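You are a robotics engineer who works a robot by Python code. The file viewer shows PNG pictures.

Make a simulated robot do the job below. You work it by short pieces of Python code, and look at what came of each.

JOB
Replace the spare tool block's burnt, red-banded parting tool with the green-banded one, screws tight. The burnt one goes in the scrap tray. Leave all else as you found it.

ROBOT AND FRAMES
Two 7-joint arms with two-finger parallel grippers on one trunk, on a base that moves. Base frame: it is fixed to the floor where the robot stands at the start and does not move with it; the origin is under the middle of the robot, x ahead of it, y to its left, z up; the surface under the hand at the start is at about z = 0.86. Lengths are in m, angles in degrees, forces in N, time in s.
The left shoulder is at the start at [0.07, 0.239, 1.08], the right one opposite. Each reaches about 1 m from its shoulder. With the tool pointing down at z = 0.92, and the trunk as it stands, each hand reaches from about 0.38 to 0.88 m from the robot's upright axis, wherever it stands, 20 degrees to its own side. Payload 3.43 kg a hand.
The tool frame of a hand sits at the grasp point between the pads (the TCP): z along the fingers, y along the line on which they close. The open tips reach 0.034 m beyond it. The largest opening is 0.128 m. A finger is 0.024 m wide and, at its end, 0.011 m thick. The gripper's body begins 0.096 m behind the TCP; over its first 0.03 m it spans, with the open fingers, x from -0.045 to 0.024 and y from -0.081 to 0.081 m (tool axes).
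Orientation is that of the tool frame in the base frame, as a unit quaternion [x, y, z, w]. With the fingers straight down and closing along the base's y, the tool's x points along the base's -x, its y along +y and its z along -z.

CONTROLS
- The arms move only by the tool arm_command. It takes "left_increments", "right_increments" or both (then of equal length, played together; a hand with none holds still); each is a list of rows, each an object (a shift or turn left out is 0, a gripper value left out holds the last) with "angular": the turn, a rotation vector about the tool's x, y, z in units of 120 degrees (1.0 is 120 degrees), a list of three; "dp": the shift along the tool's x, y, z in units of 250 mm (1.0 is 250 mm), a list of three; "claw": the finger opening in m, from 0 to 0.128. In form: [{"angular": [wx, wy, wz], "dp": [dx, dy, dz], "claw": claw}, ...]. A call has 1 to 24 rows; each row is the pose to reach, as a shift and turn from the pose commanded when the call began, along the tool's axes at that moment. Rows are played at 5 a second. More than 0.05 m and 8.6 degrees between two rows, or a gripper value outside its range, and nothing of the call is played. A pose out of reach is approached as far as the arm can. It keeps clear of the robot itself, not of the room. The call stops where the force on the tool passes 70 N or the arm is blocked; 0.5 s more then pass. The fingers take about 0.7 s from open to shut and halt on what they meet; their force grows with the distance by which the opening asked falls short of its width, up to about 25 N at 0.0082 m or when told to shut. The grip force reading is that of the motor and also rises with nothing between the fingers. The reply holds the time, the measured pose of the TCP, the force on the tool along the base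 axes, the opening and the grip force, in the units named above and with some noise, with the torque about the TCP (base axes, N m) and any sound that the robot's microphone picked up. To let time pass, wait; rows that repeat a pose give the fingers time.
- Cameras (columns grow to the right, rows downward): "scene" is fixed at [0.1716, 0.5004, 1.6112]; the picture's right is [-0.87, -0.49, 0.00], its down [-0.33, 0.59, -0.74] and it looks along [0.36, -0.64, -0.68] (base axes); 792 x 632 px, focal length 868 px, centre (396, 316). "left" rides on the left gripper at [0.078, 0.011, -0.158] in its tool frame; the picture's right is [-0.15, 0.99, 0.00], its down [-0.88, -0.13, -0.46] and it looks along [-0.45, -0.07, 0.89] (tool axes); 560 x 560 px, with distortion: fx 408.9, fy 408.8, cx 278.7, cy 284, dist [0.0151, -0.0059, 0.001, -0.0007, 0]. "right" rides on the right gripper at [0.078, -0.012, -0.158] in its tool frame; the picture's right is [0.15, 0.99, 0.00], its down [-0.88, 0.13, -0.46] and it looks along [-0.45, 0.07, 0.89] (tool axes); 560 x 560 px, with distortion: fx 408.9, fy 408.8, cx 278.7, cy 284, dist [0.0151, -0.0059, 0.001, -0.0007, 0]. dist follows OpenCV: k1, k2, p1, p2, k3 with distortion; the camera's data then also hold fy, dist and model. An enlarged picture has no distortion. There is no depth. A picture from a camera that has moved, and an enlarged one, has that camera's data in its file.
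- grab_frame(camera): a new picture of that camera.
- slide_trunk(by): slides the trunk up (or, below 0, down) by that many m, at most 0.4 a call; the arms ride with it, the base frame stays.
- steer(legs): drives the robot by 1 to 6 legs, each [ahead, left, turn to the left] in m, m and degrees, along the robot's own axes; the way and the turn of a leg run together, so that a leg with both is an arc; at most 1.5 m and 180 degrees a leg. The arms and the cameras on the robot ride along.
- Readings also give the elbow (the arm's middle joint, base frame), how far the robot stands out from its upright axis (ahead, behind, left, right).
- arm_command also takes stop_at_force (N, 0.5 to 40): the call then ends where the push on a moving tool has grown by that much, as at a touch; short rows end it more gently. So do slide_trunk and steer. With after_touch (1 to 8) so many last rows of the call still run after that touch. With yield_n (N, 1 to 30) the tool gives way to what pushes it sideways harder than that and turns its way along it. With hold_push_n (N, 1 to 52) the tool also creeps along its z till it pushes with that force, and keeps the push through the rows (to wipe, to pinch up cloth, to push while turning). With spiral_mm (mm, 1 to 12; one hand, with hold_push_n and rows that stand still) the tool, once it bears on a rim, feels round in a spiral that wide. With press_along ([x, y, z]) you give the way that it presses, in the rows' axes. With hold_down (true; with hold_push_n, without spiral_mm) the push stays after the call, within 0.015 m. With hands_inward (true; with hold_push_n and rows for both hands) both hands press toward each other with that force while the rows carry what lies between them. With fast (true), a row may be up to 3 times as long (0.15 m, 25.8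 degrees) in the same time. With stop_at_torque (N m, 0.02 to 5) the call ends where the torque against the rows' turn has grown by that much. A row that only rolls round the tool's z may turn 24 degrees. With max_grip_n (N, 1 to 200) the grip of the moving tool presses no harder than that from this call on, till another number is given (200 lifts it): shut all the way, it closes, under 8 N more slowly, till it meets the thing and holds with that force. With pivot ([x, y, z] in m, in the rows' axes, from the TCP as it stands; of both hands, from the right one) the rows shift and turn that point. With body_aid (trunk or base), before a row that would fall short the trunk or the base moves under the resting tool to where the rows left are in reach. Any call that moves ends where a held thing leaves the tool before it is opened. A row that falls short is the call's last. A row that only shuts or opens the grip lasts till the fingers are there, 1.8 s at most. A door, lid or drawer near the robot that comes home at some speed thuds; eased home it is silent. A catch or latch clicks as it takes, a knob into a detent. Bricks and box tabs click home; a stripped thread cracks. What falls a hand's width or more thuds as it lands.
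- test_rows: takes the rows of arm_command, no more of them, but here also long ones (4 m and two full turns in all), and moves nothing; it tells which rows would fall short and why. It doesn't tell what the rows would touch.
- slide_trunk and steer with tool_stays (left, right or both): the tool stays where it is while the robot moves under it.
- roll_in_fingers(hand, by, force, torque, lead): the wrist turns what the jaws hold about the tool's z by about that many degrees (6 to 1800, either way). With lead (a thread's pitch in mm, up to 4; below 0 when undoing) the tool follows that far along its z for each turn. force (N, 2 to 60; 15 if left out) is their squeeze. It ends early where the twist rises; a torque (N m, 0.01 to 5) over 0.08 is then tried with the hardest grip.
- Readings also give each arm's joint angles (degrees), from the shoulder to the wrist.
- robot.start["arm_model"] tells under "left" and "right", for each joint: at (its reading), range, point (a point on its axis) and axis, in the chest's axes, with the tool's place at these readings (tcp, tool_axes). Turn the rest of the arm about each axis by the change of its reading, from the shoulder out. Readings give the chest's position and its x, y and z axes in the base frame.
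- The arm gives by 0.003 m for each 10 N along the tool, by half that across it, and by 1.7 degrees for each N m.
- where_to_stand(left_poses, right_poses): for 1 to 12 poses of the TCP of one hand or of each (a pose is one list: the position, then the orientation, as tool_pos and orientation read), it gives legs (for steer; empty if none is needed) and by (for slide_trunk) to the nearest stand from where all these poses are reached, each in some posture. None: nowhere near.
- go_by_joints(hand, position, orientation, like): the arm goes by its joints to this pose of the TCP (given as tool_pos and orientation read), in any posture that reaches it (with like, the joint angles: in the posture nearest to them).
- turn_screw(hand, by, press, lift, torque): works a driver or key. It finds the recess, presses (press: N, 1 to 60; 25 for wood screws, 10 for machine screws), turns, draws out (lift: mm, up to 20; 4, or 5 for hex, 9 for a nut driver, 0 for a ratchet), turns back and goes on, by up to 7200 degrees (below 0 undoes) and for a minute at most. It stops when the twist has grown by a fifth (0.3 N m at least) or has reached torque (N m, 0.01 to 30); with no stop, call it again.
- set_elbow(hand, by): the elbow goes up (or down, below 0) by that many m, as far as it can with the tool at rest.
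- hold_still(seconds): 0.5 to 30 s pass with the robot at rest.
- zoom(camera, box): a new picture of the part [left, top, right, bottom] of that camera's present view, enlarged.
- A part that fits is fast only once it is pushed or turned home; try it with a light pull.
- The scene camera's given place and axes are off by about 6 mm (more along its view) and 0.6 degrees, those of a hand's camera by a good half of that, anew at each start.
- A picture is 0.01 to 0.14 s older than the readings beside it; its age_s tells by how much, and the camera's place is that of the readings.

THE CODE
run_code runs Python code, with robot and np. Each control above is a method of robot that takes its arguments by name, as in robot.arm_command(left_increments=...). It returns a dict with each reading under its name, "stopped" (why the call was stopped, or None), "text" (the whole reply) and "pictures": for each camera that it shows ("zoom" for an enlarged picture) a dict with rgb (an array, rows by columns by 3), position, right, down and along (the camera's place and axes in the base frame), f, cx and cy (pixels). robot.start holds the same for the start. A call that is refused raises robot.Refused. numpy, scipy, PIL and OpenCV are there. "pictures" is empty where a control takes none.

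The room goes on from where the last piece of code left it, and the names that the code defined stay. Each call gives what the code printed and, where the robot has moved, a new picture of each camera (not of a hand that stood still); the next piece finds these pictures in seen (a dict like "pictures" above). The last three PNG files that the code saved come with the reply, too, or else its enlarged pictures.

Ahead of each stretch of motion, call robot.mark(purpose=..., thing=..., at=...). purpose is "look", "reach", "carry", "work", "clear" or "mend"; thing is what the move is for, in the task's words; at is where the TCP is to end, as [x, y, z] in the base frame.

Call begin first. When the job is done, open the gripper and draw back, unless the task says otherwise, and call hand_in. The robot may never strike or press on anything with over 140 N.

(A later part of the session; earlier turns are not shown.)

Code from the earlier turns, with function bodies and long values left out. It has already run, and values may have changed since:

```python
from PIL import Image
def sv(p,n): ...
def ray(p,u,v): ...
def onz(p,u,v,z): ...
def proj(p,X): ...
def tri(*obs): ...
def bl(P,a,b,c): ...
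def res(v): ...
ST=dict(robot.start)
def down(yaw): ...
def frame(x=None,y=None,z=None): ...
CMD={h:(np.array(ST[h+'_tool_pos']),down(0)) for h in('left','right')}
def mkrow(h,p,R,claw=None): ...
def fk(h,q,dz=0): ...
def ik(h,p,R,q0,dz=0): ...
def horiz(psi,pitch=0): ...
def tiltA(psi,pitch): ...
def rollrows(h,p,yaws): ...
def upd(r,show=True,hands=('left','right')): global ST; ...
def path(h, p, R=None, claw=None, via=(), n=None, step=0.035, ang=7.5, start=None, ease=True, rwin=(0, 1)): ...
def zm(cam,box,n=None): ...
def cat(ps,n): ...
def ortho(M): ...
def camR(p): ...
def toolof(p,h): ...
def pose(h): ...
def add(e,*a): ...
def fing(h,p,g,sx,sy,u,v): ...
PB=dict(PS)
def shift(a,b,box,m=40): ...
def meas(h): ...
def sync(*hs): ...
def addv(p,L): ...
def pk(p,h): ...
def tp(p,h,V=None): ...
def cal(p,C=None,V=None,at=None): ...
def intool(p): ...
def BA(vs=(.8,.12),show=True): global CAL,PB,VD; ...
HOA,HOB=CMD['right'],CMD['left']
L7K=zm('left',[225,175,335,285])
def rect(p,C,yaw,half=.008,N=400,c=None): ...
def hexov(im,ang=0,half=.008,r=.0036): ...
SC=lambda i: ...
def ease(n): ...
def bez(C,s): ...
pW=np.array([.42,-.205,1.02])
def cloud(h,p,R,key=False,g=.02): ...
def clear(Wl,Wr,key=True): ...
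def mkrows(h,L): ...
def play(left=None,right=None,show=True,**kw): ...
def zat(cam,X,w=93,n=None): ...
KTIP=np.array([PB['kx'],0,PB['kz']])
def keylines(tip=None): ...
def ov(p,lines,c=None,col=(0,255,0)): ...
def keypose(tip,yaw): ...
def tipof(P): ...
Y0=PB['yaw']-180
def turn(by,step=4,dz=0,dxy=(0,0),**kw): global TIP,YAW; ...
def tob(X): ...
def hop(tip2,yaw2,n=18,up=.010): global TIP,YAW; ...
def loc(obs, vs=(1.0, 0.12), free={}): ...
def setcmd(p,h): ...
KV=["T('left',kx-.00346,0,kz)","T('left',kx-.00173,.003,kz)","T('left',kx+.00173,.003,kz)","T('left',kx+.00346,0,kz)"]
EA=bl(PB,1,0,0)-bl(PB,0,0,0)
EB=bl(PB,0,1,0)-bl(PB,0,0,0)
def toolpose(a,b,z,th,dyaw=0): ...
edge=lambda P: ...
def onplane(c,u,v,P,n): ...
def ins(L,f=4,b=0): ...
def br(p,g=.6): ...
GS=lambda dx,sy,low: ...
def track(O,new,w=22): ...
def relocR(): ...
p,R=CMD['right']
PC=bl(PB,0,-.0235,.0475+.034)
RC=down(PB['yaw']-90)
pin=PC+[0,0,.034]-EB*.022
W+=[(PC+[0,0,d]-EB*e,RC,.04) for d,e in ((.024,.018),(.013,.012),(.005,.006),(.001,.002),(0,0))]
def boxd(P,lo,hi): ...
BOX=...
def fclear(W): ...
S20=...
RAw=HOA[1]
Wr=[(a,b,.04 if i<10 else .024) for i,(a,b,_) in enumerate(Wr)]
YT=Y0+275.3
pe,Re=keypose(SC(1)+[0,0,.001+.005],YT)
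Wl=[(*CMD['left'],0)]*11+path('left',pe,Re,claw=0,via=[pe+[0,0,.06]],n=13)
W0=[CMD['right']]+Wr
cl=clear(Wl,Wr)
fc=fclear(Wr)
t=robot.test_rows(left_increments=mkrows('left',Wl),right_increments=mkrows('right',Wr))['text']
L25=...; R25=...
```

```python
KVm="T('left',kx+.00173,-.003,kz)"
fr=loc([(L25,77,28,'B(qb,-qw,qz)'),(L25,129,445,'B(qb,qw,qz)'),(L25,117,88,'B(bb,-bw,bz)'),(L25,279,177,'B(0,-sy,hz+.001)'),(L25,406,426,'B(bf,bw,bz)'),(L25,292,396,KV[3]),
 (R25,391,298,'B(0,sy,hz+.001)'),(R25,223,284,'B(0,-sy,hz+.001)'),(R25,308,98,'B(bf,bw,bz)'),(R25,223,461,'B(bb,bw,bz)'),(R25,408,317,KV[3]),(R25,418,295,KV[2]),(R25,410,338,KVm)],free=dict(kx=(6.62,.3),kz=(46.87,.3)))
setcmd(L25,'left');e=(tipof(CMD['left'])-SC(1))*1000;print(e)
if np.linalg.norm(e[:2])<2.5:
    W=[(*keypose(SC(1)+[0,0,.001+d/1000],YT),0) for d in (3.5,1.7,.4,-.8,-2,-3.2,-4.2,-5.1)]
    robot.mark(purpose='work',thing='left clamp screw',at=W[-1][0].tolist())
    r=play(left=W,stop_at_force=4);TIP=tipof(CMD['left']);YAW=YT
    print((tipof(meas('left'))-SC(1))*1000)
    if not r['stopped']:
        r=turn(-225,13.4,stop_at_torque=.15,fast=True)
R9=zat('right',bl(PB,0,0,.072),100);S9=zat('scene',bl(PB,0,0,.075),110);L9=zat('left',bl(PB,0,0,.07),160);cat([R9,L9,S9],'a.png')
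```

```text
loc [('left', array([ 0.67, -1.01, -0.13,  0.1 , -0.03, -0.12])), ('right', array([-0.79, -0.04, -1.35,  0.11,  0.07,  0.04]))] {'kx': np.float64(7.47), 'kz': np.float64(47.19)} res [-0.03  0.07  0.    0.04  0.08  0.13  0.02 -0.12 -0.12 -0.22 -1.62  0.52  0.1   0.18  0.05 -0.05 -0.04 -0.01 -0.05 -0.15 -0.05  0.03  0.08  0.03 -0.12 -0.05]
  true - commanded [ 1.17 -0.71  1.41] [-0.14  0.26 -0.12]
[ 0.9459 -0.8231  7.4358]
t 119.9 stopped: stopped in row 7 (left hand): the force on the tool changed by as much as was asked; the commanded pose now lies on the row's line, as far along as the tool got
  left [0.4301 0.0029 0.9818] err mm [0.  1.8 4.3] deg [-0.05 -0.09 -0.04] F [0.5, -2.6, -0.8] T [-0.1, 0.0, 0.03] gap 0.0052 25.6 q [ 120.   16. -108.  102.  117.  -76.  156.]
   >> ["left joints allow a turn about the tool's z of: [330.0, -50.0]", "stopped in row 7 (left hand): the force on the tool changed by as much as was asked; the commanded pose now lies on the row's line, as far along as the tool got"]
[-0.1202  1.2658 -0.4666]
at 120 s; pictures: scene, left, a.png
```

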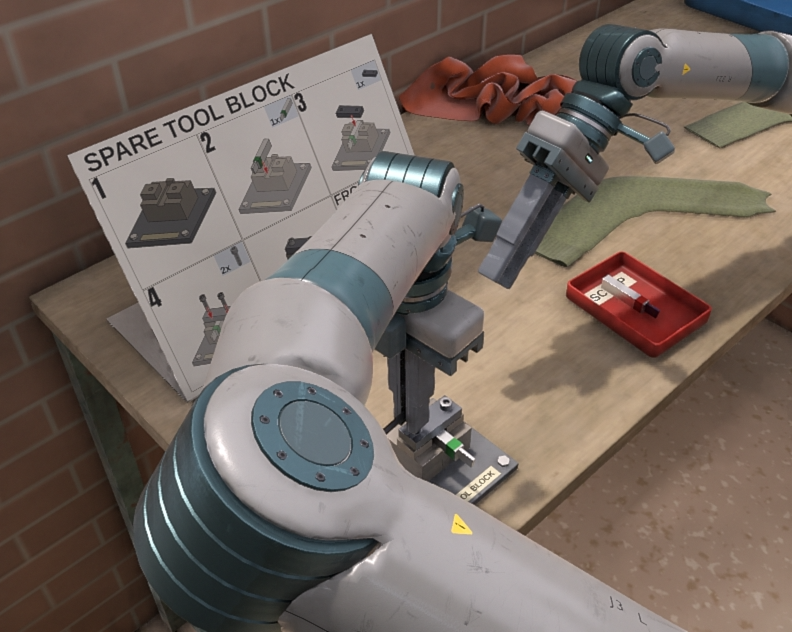

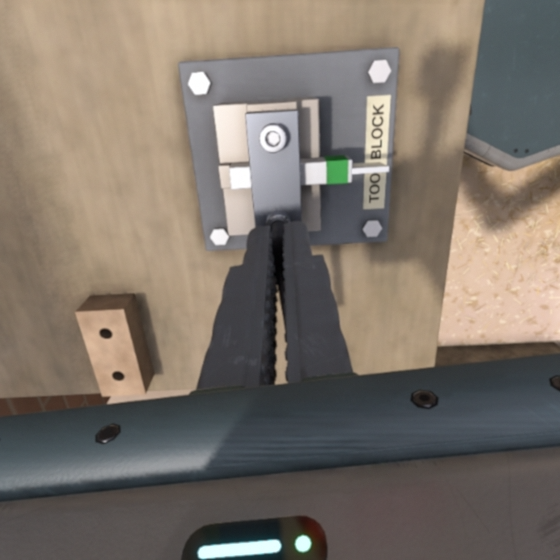

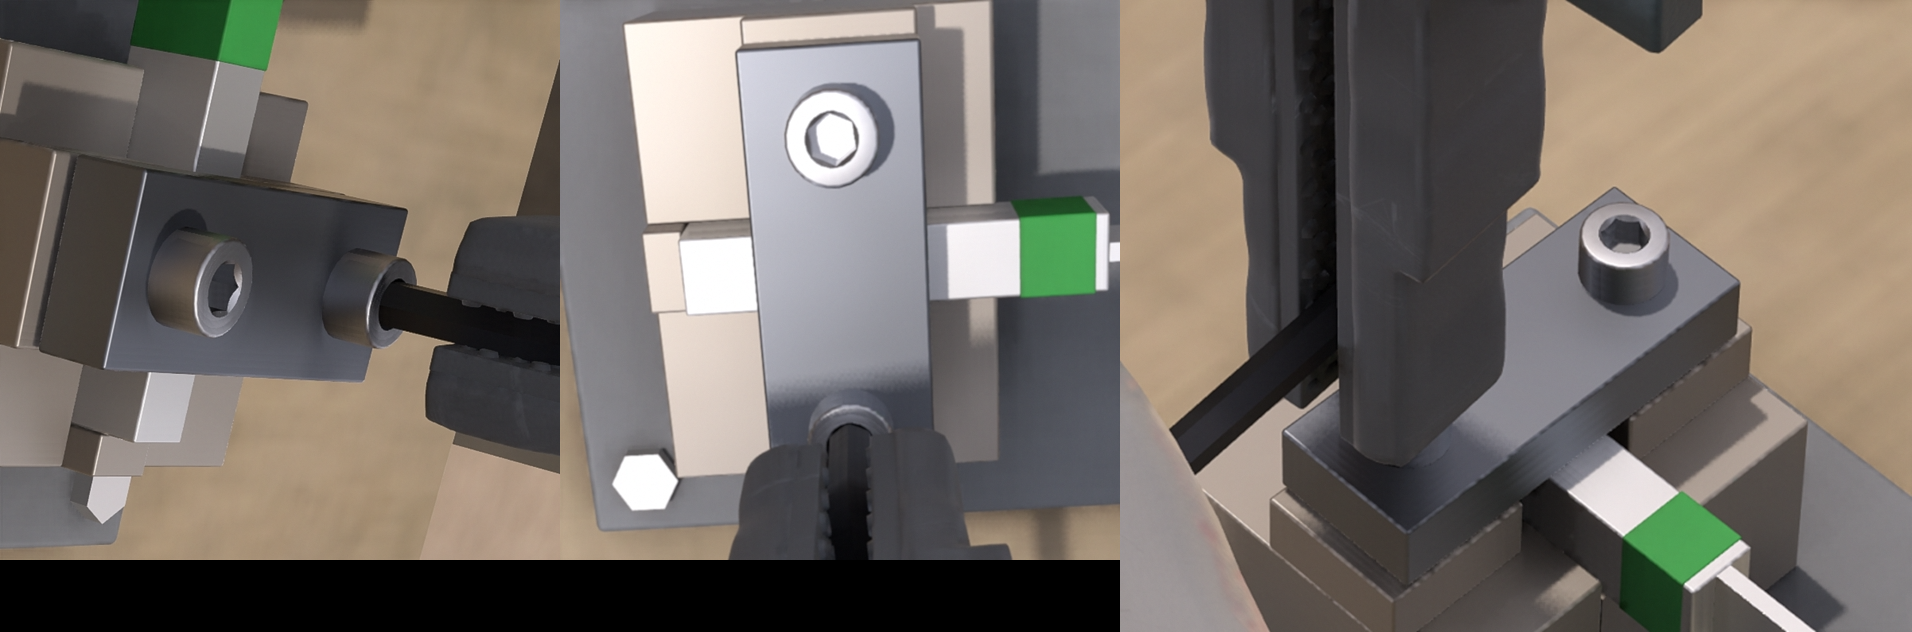

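```python
loc([(L9,85,483,'B(qb,qw,qz)'),(L9,65,25,'B(bb,-bw,bz)'),(L9,271,139,'B(0,-sy,hz+.001)'),(L9,438,460,'B(bf,bw,bz)'),(L9,119,476,'B(bb,bw,bz)')]);a,R=tp(L9,'left');print((a+R@KTIP-SC(1))*1000)
TIP=SC(1)+[0,.0006,(a+R@KTIP-SC(1))[2]];CMD['left']=keypose(TIP,YT)
W=[(*keypose(SC(1)+[.0001,0,z],YT),0) for z in np.linspace(TIP[2]-SC(1)[2]-.0004,-.004,5)]
r=play(left=W,stop_at_force=5);TIP=tipof(CMD['left']);YAW=YT;print((tipof(meas('left'))-SC(1))*1000)
R9=zat('right',bl(PB,0,0,.072),100);L9=zat('left',bl(PB,0,0,.07),160);cat([R9,L9],'a.png')
```

```text
loc [('left', array([-0.26, -1.44, -1.04,  0.07,  0.11,  0.08]))] {} res [-0.07 -0.08  0.03  0.04  0.11  0.08  0.04 -0.14 -0.11  0.05]
[-0.138   0.1986 -0.8386]
t 121.2 stopped: None
  left [0.4302 0.0015 0.9794] err mm [0.  0.5 1.8] deg [-0.11 -0.08 -0.15] F [1.1, -1.6, 0.1] T [-0.09, 0.02, 0.03] gap 0.0052 25.1 q [ 120.   16. -108.  102.  117.  -76.  156.]
   >> ["left joints allow a turn about the tool's z of: [330.0, -50.0]"]
[ 0.0768  0.4748 -2.1048]
at 121 s; pictures: scene, a.png
```

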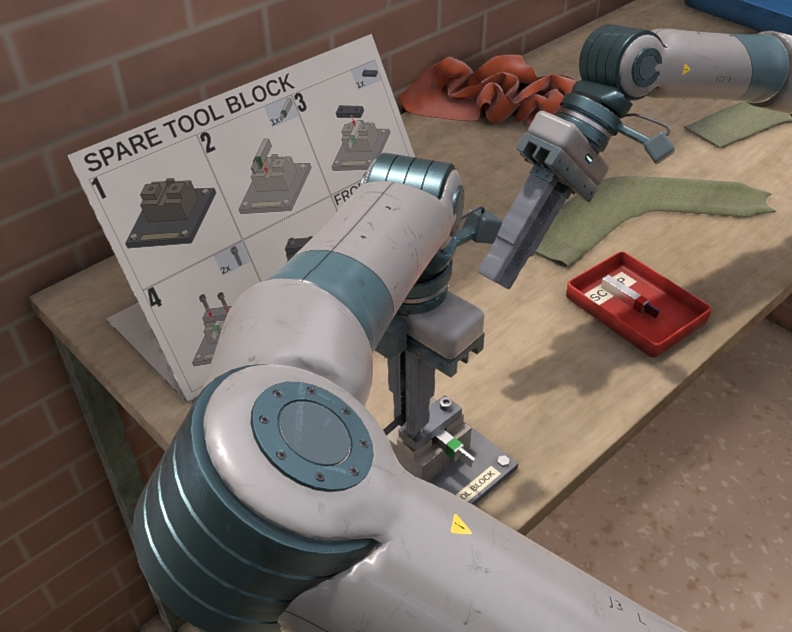

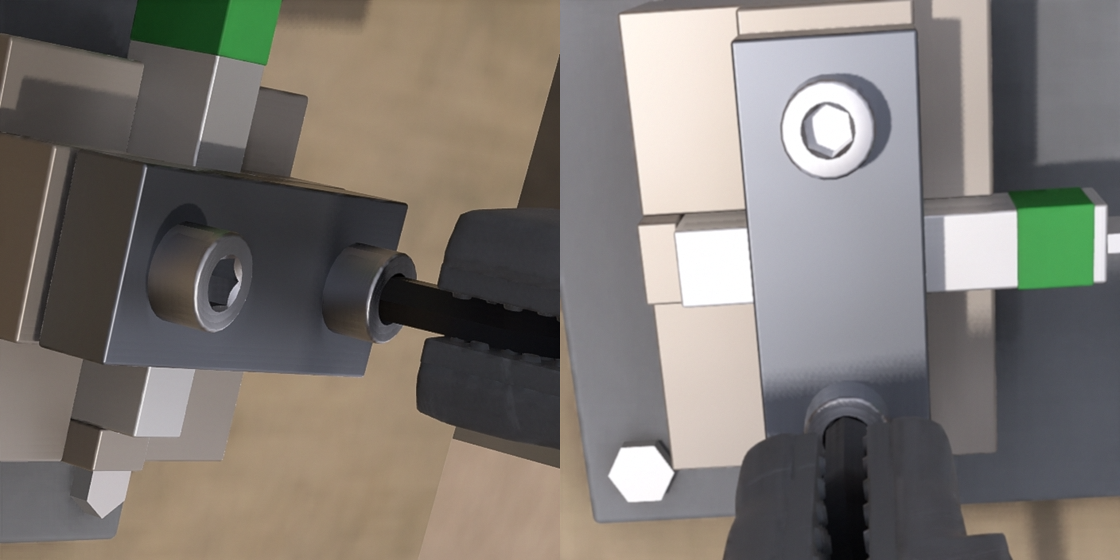

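```python
r=turn(-240,13.4,dz=-.0004,dxy=(.0001,0),stop_at_torque=.15,fast=True)
if not r['stopped']:
    r=turn(-45,5,stop_at_torque=.2)
R9=zat('right',bl(PB,0,0,.072),100);S9=zat('scene',bl(PB,0,0,.075),110);L9=zat('left',bl(PB,0,0,.07),160);cat([R9,L9,S9],'a.png')
```

```text
t 125.4 stopped: None
  left [ 0.422  -0.0085  0.9782] err mm [ 0.3 -0.1  1.8] deg [ 0.24 -0.27 -0.13] F [1.8, 1.5, -0.1] T [0.03, -0.04, 0.0] gap 0.0052 25.1 q [101.  16. -83. 103. 102. -98. -74.]
   >> ["left joints allow a turn about the tool's z of: [100.0, -290.0]"]
   turned to 35.3
t 127.7 stopped: None
  left [ 0.4221 -0.0012  0.9776] err mm [-0.   1.6  1.4] deg [ 0.1  -0.12 -0.17] F [1.2, 0.3, 2.5] T [0.02, -0.04, 0.0] gap 0.0052 25.8 q [  98.   16.  -79.  104.  100. -100. -119.]
   >> ["left joints allow a turn about the tool's z of: [50.0, -330.0]"]
   turned to -9.7
at 128 s; pictures: scene, left, a.png
```

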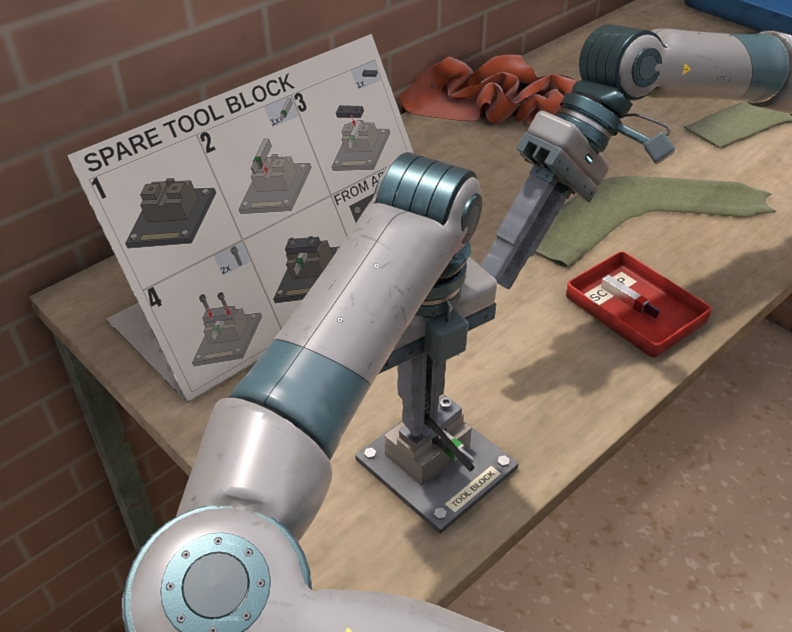

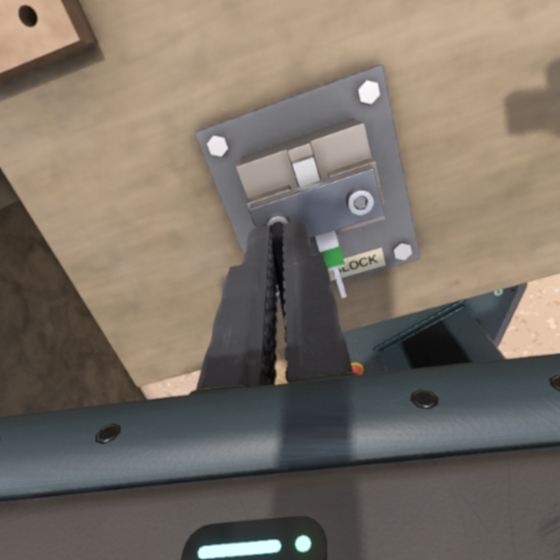

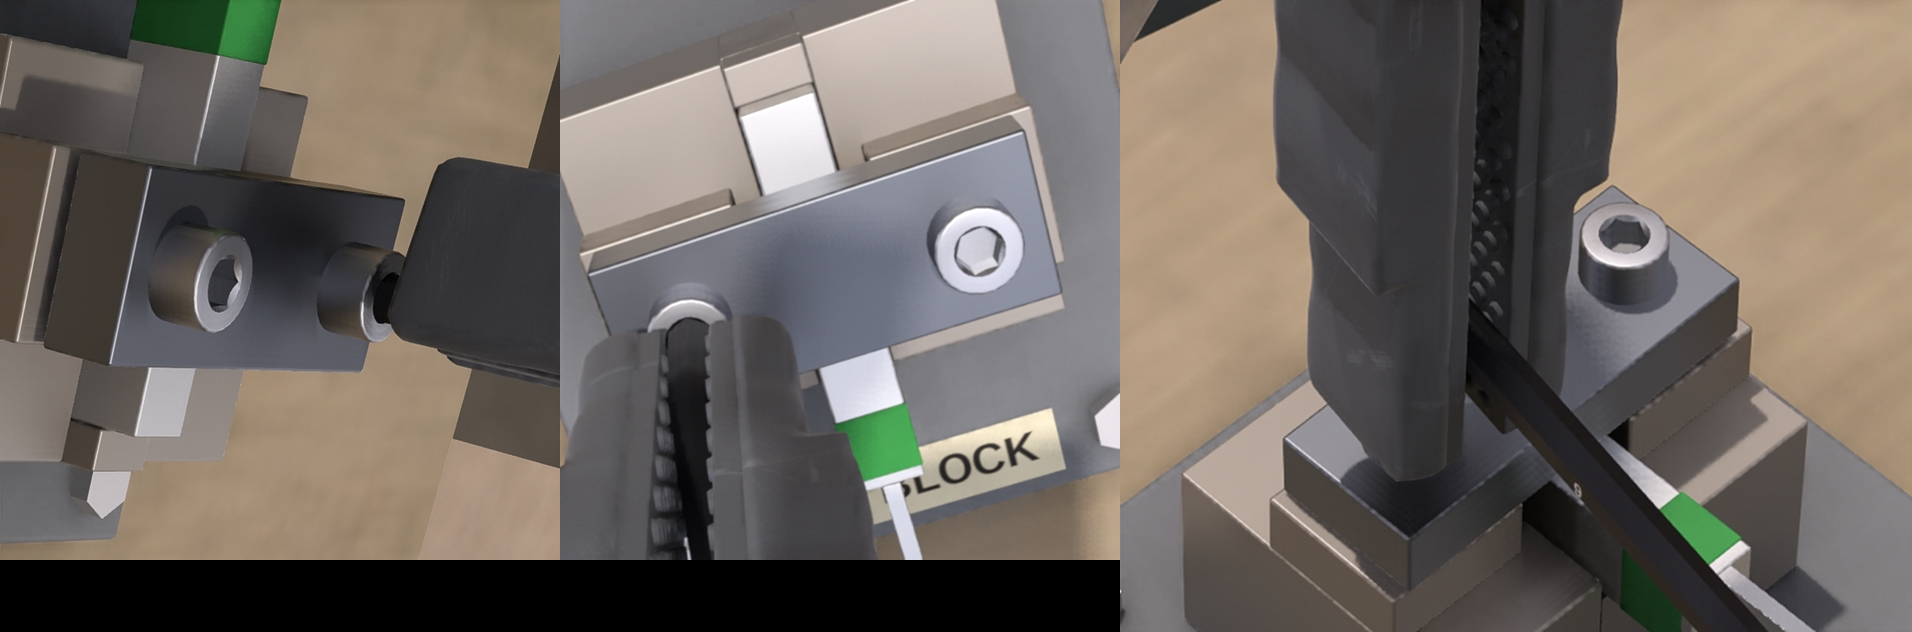

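```python
A1=YAW-Y0
def hop(tip2,yaw2,n=18,up=.010):
    global TIP,YAW
    t1=TIP+[0,0,up];W=[(*keypose(TIP+[0,0,up*s],YAW),0) for s in (.3,.7,1)]
    W+=[(*keypose(bez([t1,t1+[0,0,.010],tip2+[0,0,.008],tip2],s),YAW+(yaw2-YAW)*s),0) for s in ease(n)]
    r=play(left=W,**({'fast':True} if abs(yaw2-YAW)/n*1.35>8.4 else {}))
    TIP,YAW=np.array(tip2),yaw2;return r
YT=Y0+275.5
robot.mark(purpose='reach',thing='right clamp screw',at=keypose(SC(2)+[0,0,.005],YT)[0].tolist())
r=hop(SC(2)+[.0002,-.0002,.005],YT)
R25=zat('right',bl(PB,0,0,.072),100);L25=zat('left',bl(PB,0,-.01,.06),200);L26=zm('left',[225,175,335,285]);cat([br(R25),L25,br(L26)],'a.png')
```

```text
t 132.5 stopped: None
  left [ 0.4173 -0.0402  0.9881] err mm [0.4 0.6 1.5] deg [-0.01 -0.04 -0.12] F [0.3, 0.2, 0.0] T [-0.01, 0.02, 0.0] gap 0.0052 24.7 q [ 128.    8. -116.  100.  127.  -67.  153.]
   >> ["left joints allow a turn about the tool's z of: [340.0, -50.0]"]
at 133 s; pictures: scene, left, a.png
```

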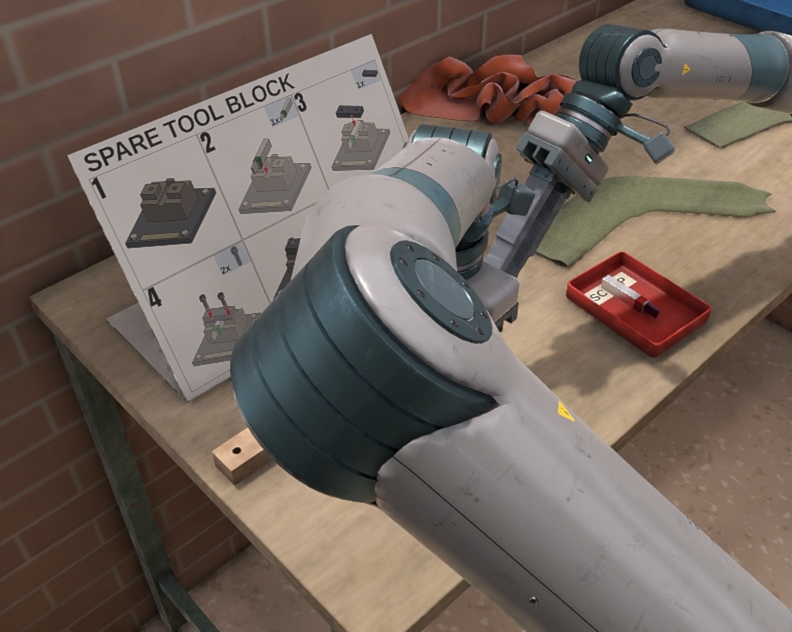

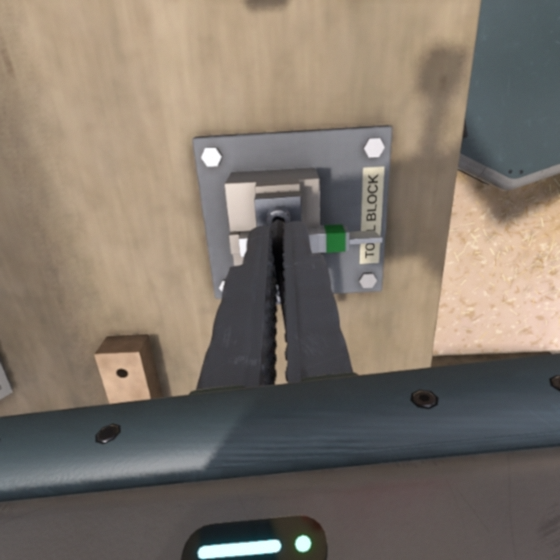

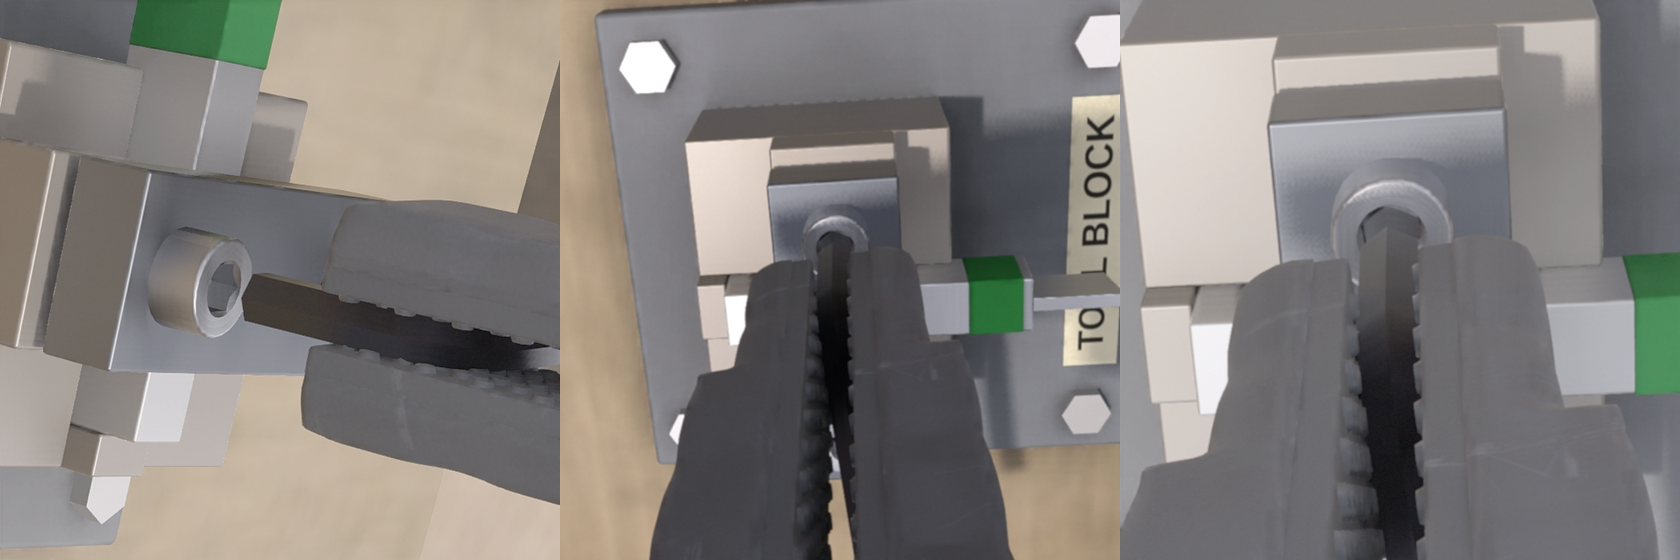

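```python
loc([(L25,87,67,'B(qb,-qw,qz)'),(L25,526,414,'B(qf,qw,qz)'),(L25,126,142,'B(bb,-bw,bz)'),(L25,389,127,'B(bf,-bw,bz)'),
 (R25,223,288,'B(0,-sy,hz+.001)'),(R25,308,103,'B(bf,bw,bz)'),(R25,223,466,'B(bb,bw,bz)'),(R25,242,296,KV[3]),(R25,254,273,KV[2]),(R25,245,319,KVm)])
setcmd(L25,'left');e=(tipof(CMD['left'])-SC(2))*1000;print(e)
if np.linalg.norm(e[:2])<2.5:
    W=[(*keypose(SC(2)+[.0001,-.0003,.001+d/1000],YT),0) for d in (3,1.5,.3,-.8,-2,-3.2,-4.3,-5.2)]
    robot.mark(purpose='work',thing='right clamp screw',at=W[-1][0].tolist())
    r=play(left=W,stop_at_force=5);TIP=tipof(CMD['left']);YAW=YT
    print((tipof(meas('left'))-SC(2))*1000)
    if not r['stopped']:
        r=turn(-240,13.4,dz=-.0002,stop_at_torque=.2,fast=True)
    if not r['stopped']:
        r=turn(-45,5,stop_at_torque=.25)
R9=zat('right',bl(PB,0,0,.072),100);S9=zat('scene',bl(PB,0,0,.075),110);L9=zat('left',bl(PB,0,0,.07),160);cat([R9,L9,S9],'a.png')
```

```text
loc [('left', array([-0.35,  0.41, -0.5 ,  0.06,  0.04,  0.  ])), ('right', array([-0.65, -0.15, -1.2 ,  0.12,  0.13, -0.02]))] {} res [-0.03 -0.04  0.02 -0.04 -0.09 -0.03 -0.04  0.13  0.06 -0.02 -0.01 -0.01 -0.06 -0.14  0.    0.11 -0.05 -0.03  0.03  0.07]
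  true - commanded [0.   1.01 1.  ] [-0.06 -0.09 -0.12]
[0.2579 0.7697 6.0073]
t 134.5 stopped: stopped in row 7 (left hand): the force on the tool changed by as much as was asked; the commanded pose now lies on the row's line, as far along as the tool got
  left [ 0.4165 -0.0406  0.9814] err mm [-0.3  0.3  4. ] deg [ 0.34 -0.03 -0.12] F [0.7, 2.9, -1.0] T [0.1, -0.01, 0.0] gap 0.0052 24.7 q [ 128.    7. -116.  100.  126.  -67.  153.]
   >> ["left joints allow a turn about the tool's z of: [340.0, -50.0]", "stopped in row 7 (left hand): the force on the tool changed by as much as was asked; the commanded pose now lies on the row's line, as far along as the tool got"]
[-0.2257 -0.2354  0.1241]
at 134 s; pictures: scene, left, a.png
```

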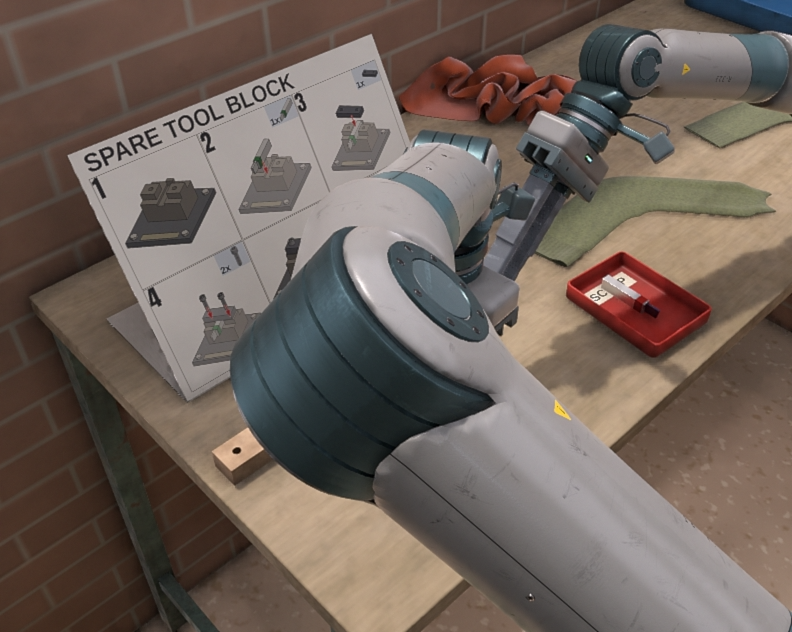

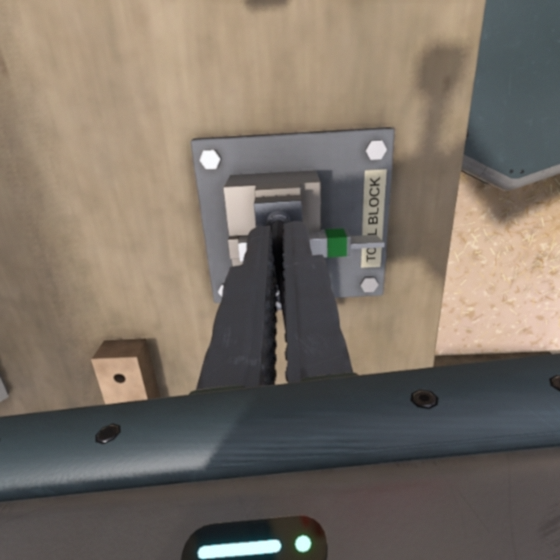

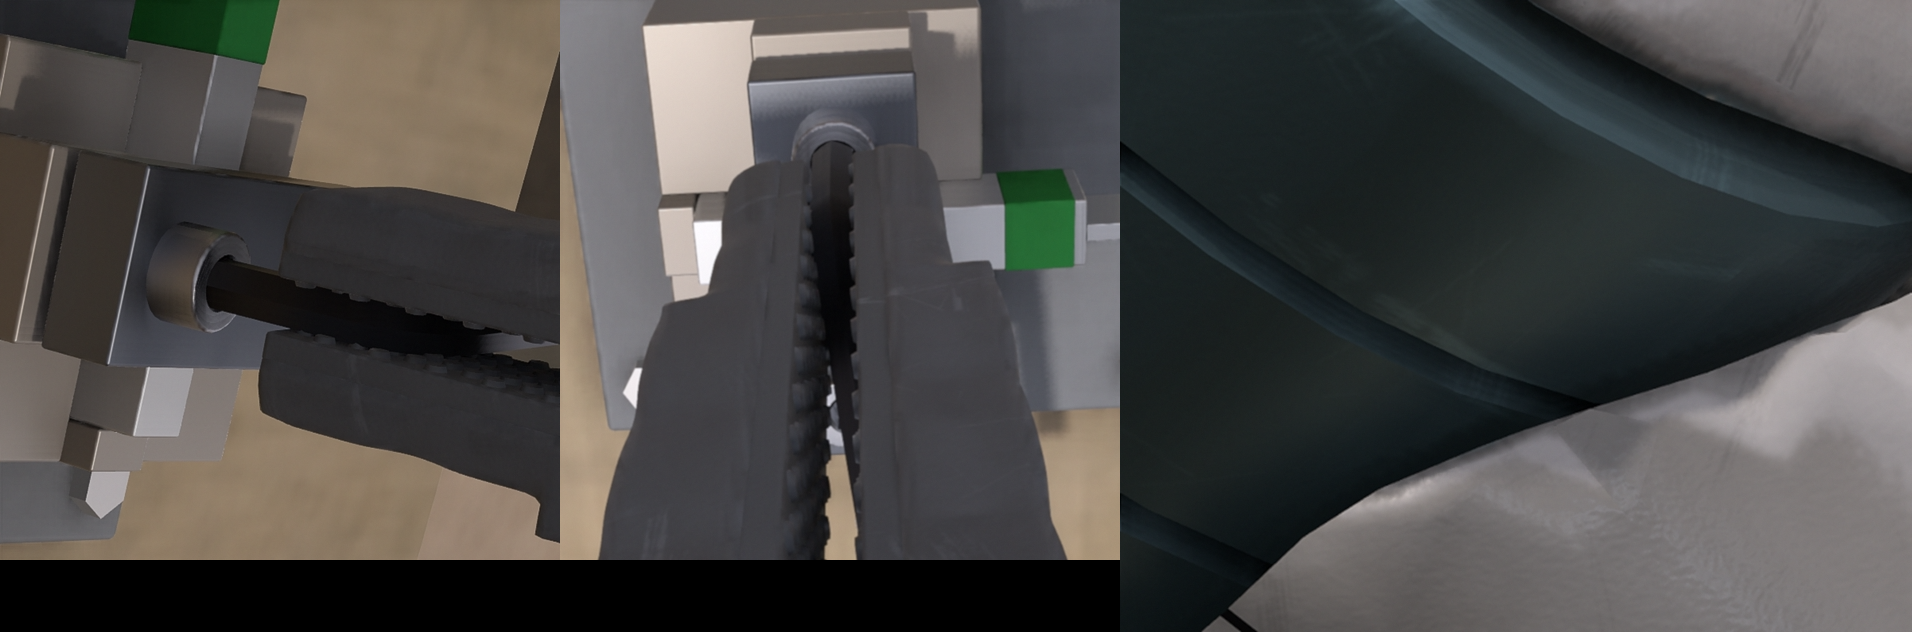

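```python
TIP=SC(2)+[-.0001,-.0006,-.0005];CMD['left']=keypose(TIP,YT)
W=[(*keypose(SC(2)+[0,0,z],YT),0) for z in np.linspace(-.0009,-.0042,5)]
r=play(left=W,stop_at_force=7);TIP=tipof(CMD['left']);YAW=YT;print((tipof(meas('left'))-SC(2))*1000)
if not r['stopped']:
    r=turn(-240,13.4,dz=-.0002,stop_at_torque=.2,fast=True)
if not r['stopped']:
    r=turn(-45,5,stop_at_torque=.25)
R9=zat('right',bl(PB,0,0,.072),100);S9=zat('scene',bl(PB,0,0,.075),110);L9=zat('left',bl(PB,0,0,.07),160);cat([R9,L9,S9],'a.png')
```

```text
t 135.8 stopped: None
  left [ 0.4175 -0.0404  0.9791] err mm [0.7 0.2 1.7] deg [ 0.07 -0.28 -0.13] F [3.0, 0.0, 0.9] T [-0.03, -0.13, -0.01] gap 0.0052 25.4 q [ 128.    8. -117.  100.  126.  -66.  154.]
   >> ["left joints allow a turn about the tool's z of: [340.0, -50.0]"]
[ 0.1189 -0.4198 -2.8171]
t 139.9 stopped: None
  left [ 0.4065 -0.0494  0.9775] err mm [-1.7  0.6  1.1] deg [ 0.18 -0.2   0.14] F [1.8, 1.2, 0.4] T [0.09, -0.08, 0.06] gap 0.0052 24.6 q [104.  10. -86. 101. 104. -94. -71.]
   >> ["left joints allow a turn about the tool's z of: [100.0, -280.0]"]
   turned to 35.5
t 142.2 stopped: None
  left [ 0.4093 -0.0443  0.9777] err mm [0.7 0.1 1.5] deg [0.49 0.1  0.28] F [1.4, 0.6, 0.4] T [0.1, 0.06, 0.16] gap 0.0053 24.6 q [ 101.   11.  -82.  101.  102.  -98. -116.]
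   >> ["left joints allow a turn about the tool's z of: [50.0, -330.0]"]
   turned to -9.5
at 142 s; pictures: scene, left, a.png
```

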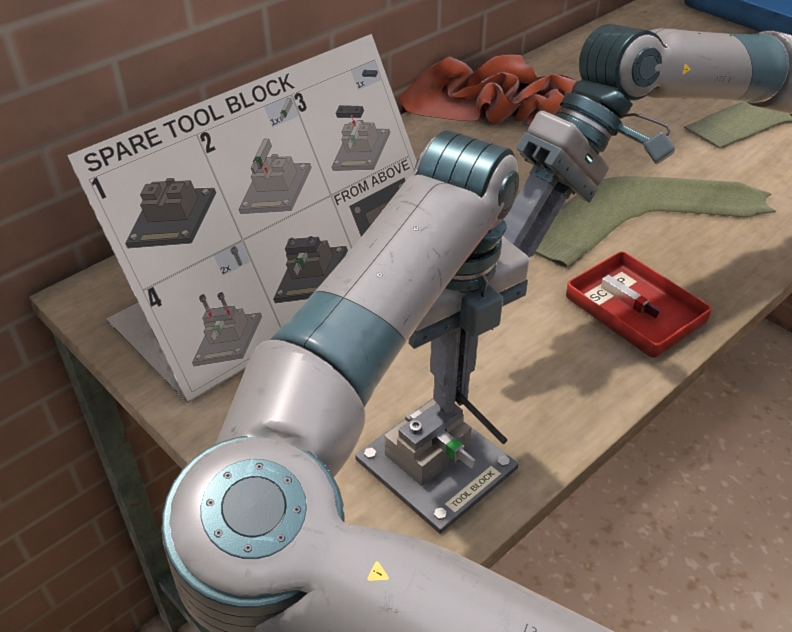

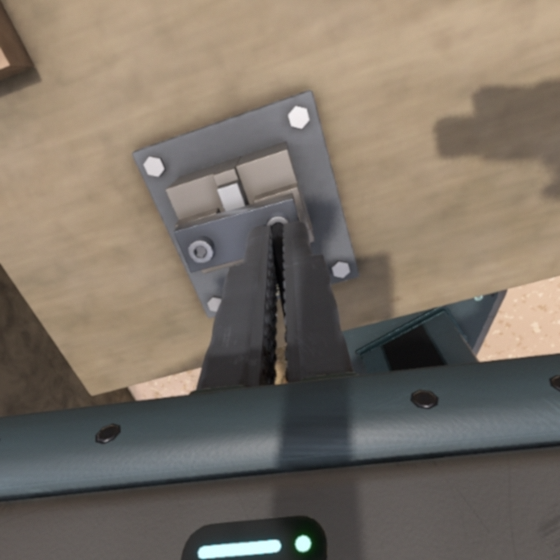

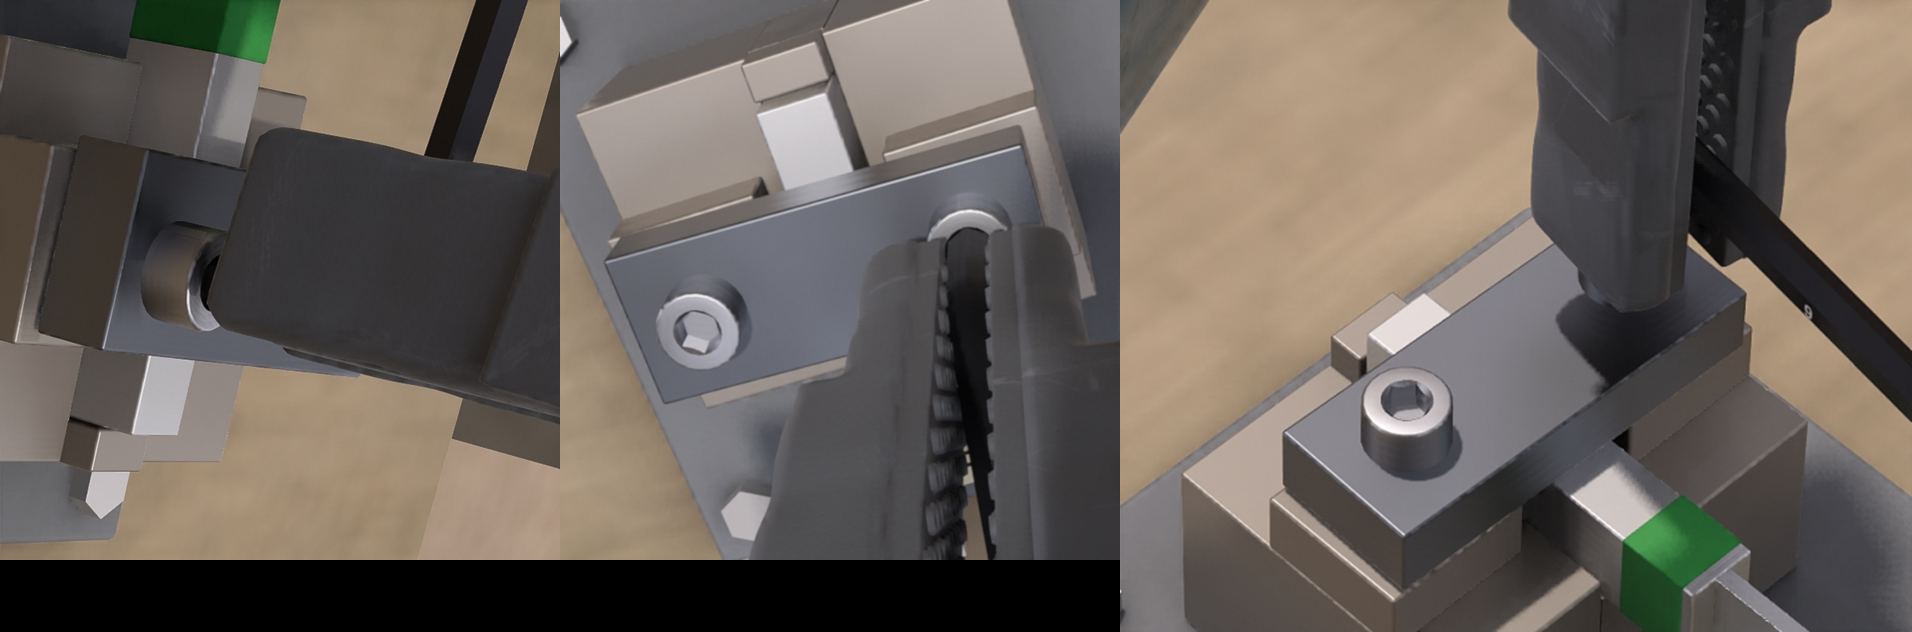

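```python
for i in range(3):
    r=turn(-10,2.5,stop_at_torque=.3)
    if r['stopped'] or ST['left_wrist_torque'][2]>.33: break
R9=zat('right',bl(PB,0,0,.072),100);S9=zat('scene',bl(PB,0,0,.075),110);L9=zat('left',bl(PB,0,0,.07),160);cat([R9,L9,S9],'a.png')
```

```text
t 143.5 stopped: None
  left [ 0.41   -0.0441  0.9771] err mm [ 0.7 -0.8  1. ] deg [ 0.26 -0.12 -0.03] F [0.5, 1.0, 3.3] T [0.14, 0.08, 0.25] gap 0.0053 25.0 q [ 101.   11.  -82.  101.  101.  -98. -126.]
   >> ["left joints allow a turn about the tool's z of: [40.0, -340.0]"]
   turned to -19.5
t 144.8 stopped: None
  left [ 0.411  -0.0422  0.9775] err mm [0.8 0.2 1.3] deg [ 0.31 -0.22  0.25] F [1.4, -0.4, 2.7] T [0.21, 0.04, 0.3] gap 0.0053 24.3 q [ 100.   12.  -81.  101.  101.  -98. -136.]
   >> ["left joints allow a turn about the tool's z of: [30.0, -350.0]"]
   turned to -29.5
t 146.1 stopped: None
  left [ 0.4114 -0.0408  0.9776] err mm [0.2 0.8 1.5] deg [ 0.24 -0.16  0.43] F [1.2, -2.2, -0.5] T [-0.03, -0.16, 0.32] gap 0.0055 24.6 q [  99.   12.  -80.  102.  100.  -99. -145.]
   >> ["left joints allow a turn about the tool's z of: [20.0, -360.0]"]
   turned to -39.5
at 146 s; pictures: scene, left, a.png
```

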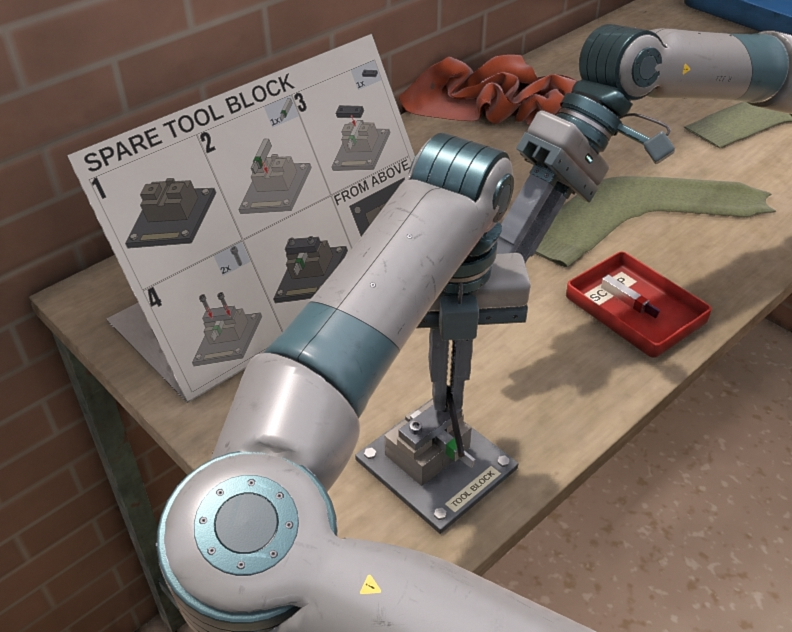

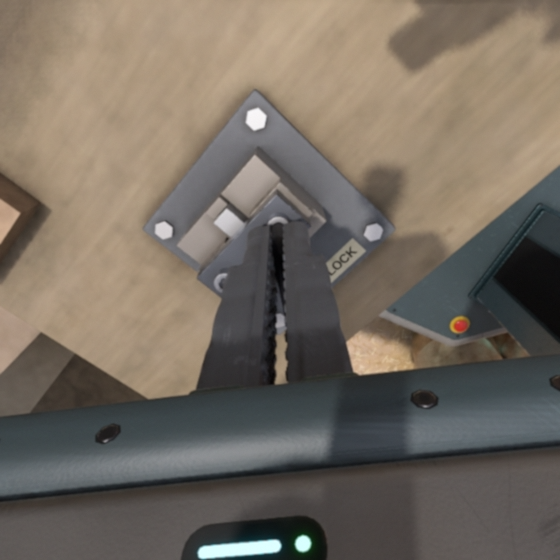

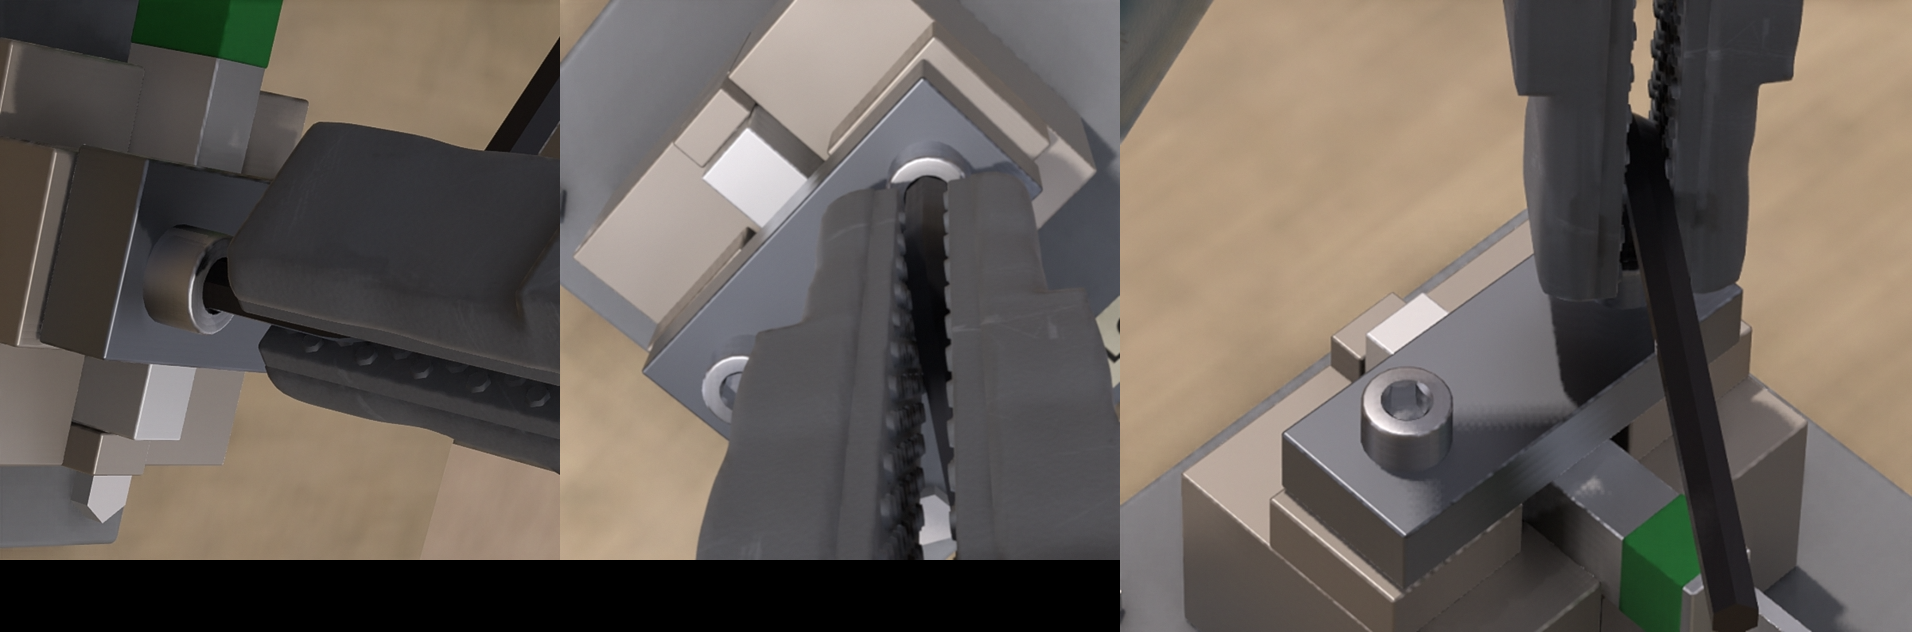

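```python
A2=YAW-Y0
r=turn(6,3)
YT=Y0+A1+4.5+60
robot.mark(purpose='reach',thing='left clamp screw',at=keypose(SC(1)+[0,0,.004],YT)[0].tolist())
r=hop(SC(1)+[.0002,0,.003],YT,n=10)
R25=zat('right',bl(PB,0,0,.072),100);L25=zat('left',bl(PB,0,0,.06),200);S25=zat('scene',bl(PB,0,0,.075),110);L26=zm('left',[225,175,335,285]);cat([br(R25),L25,br(L26)],'a.png')
Image.fromarray(np.hstack([hexov(rect(S9,SC(1),PB['yaw']),A1+4.5),hexov(rect(S25,SC(2),PB['yaw']),A2+6)])).save('b.png')
```

```text
t 146.9 stopped: None
  left [ 0.4115 -0.0409  0.977 ] err mm [1.  1.1 0.9] deg [-0.11 -0.08 -0.28] F [1.0, -2.0, -0.6] T [-0.03, -0.06, 0.0] gap 0.0054 24.9 q [  99.   12.  -80.  102.  101.  -99. -140.]
   >> ["left joints allow a turn about the tool's z of: [30.0, -350.0]"]
   turned to -33.5
t 150.1 stopped: None
  left [ 0.4219 -0.0102  0.9847] err mm [-0.9  0.3  0.1] deg [ 0.29  0.3  -0.22] F [0.0, -0.2, -1.8] T [-0.03, 0.02, 0.01] gap 0.0056 25.2 q [106.  15. -87. 101. 106. -94. -56.]
   >> ["left joints allow a turn about the tool's z of: [110.0, -270.0]"]
at 150 s; pictures: scene, left, a.png, b.png
```

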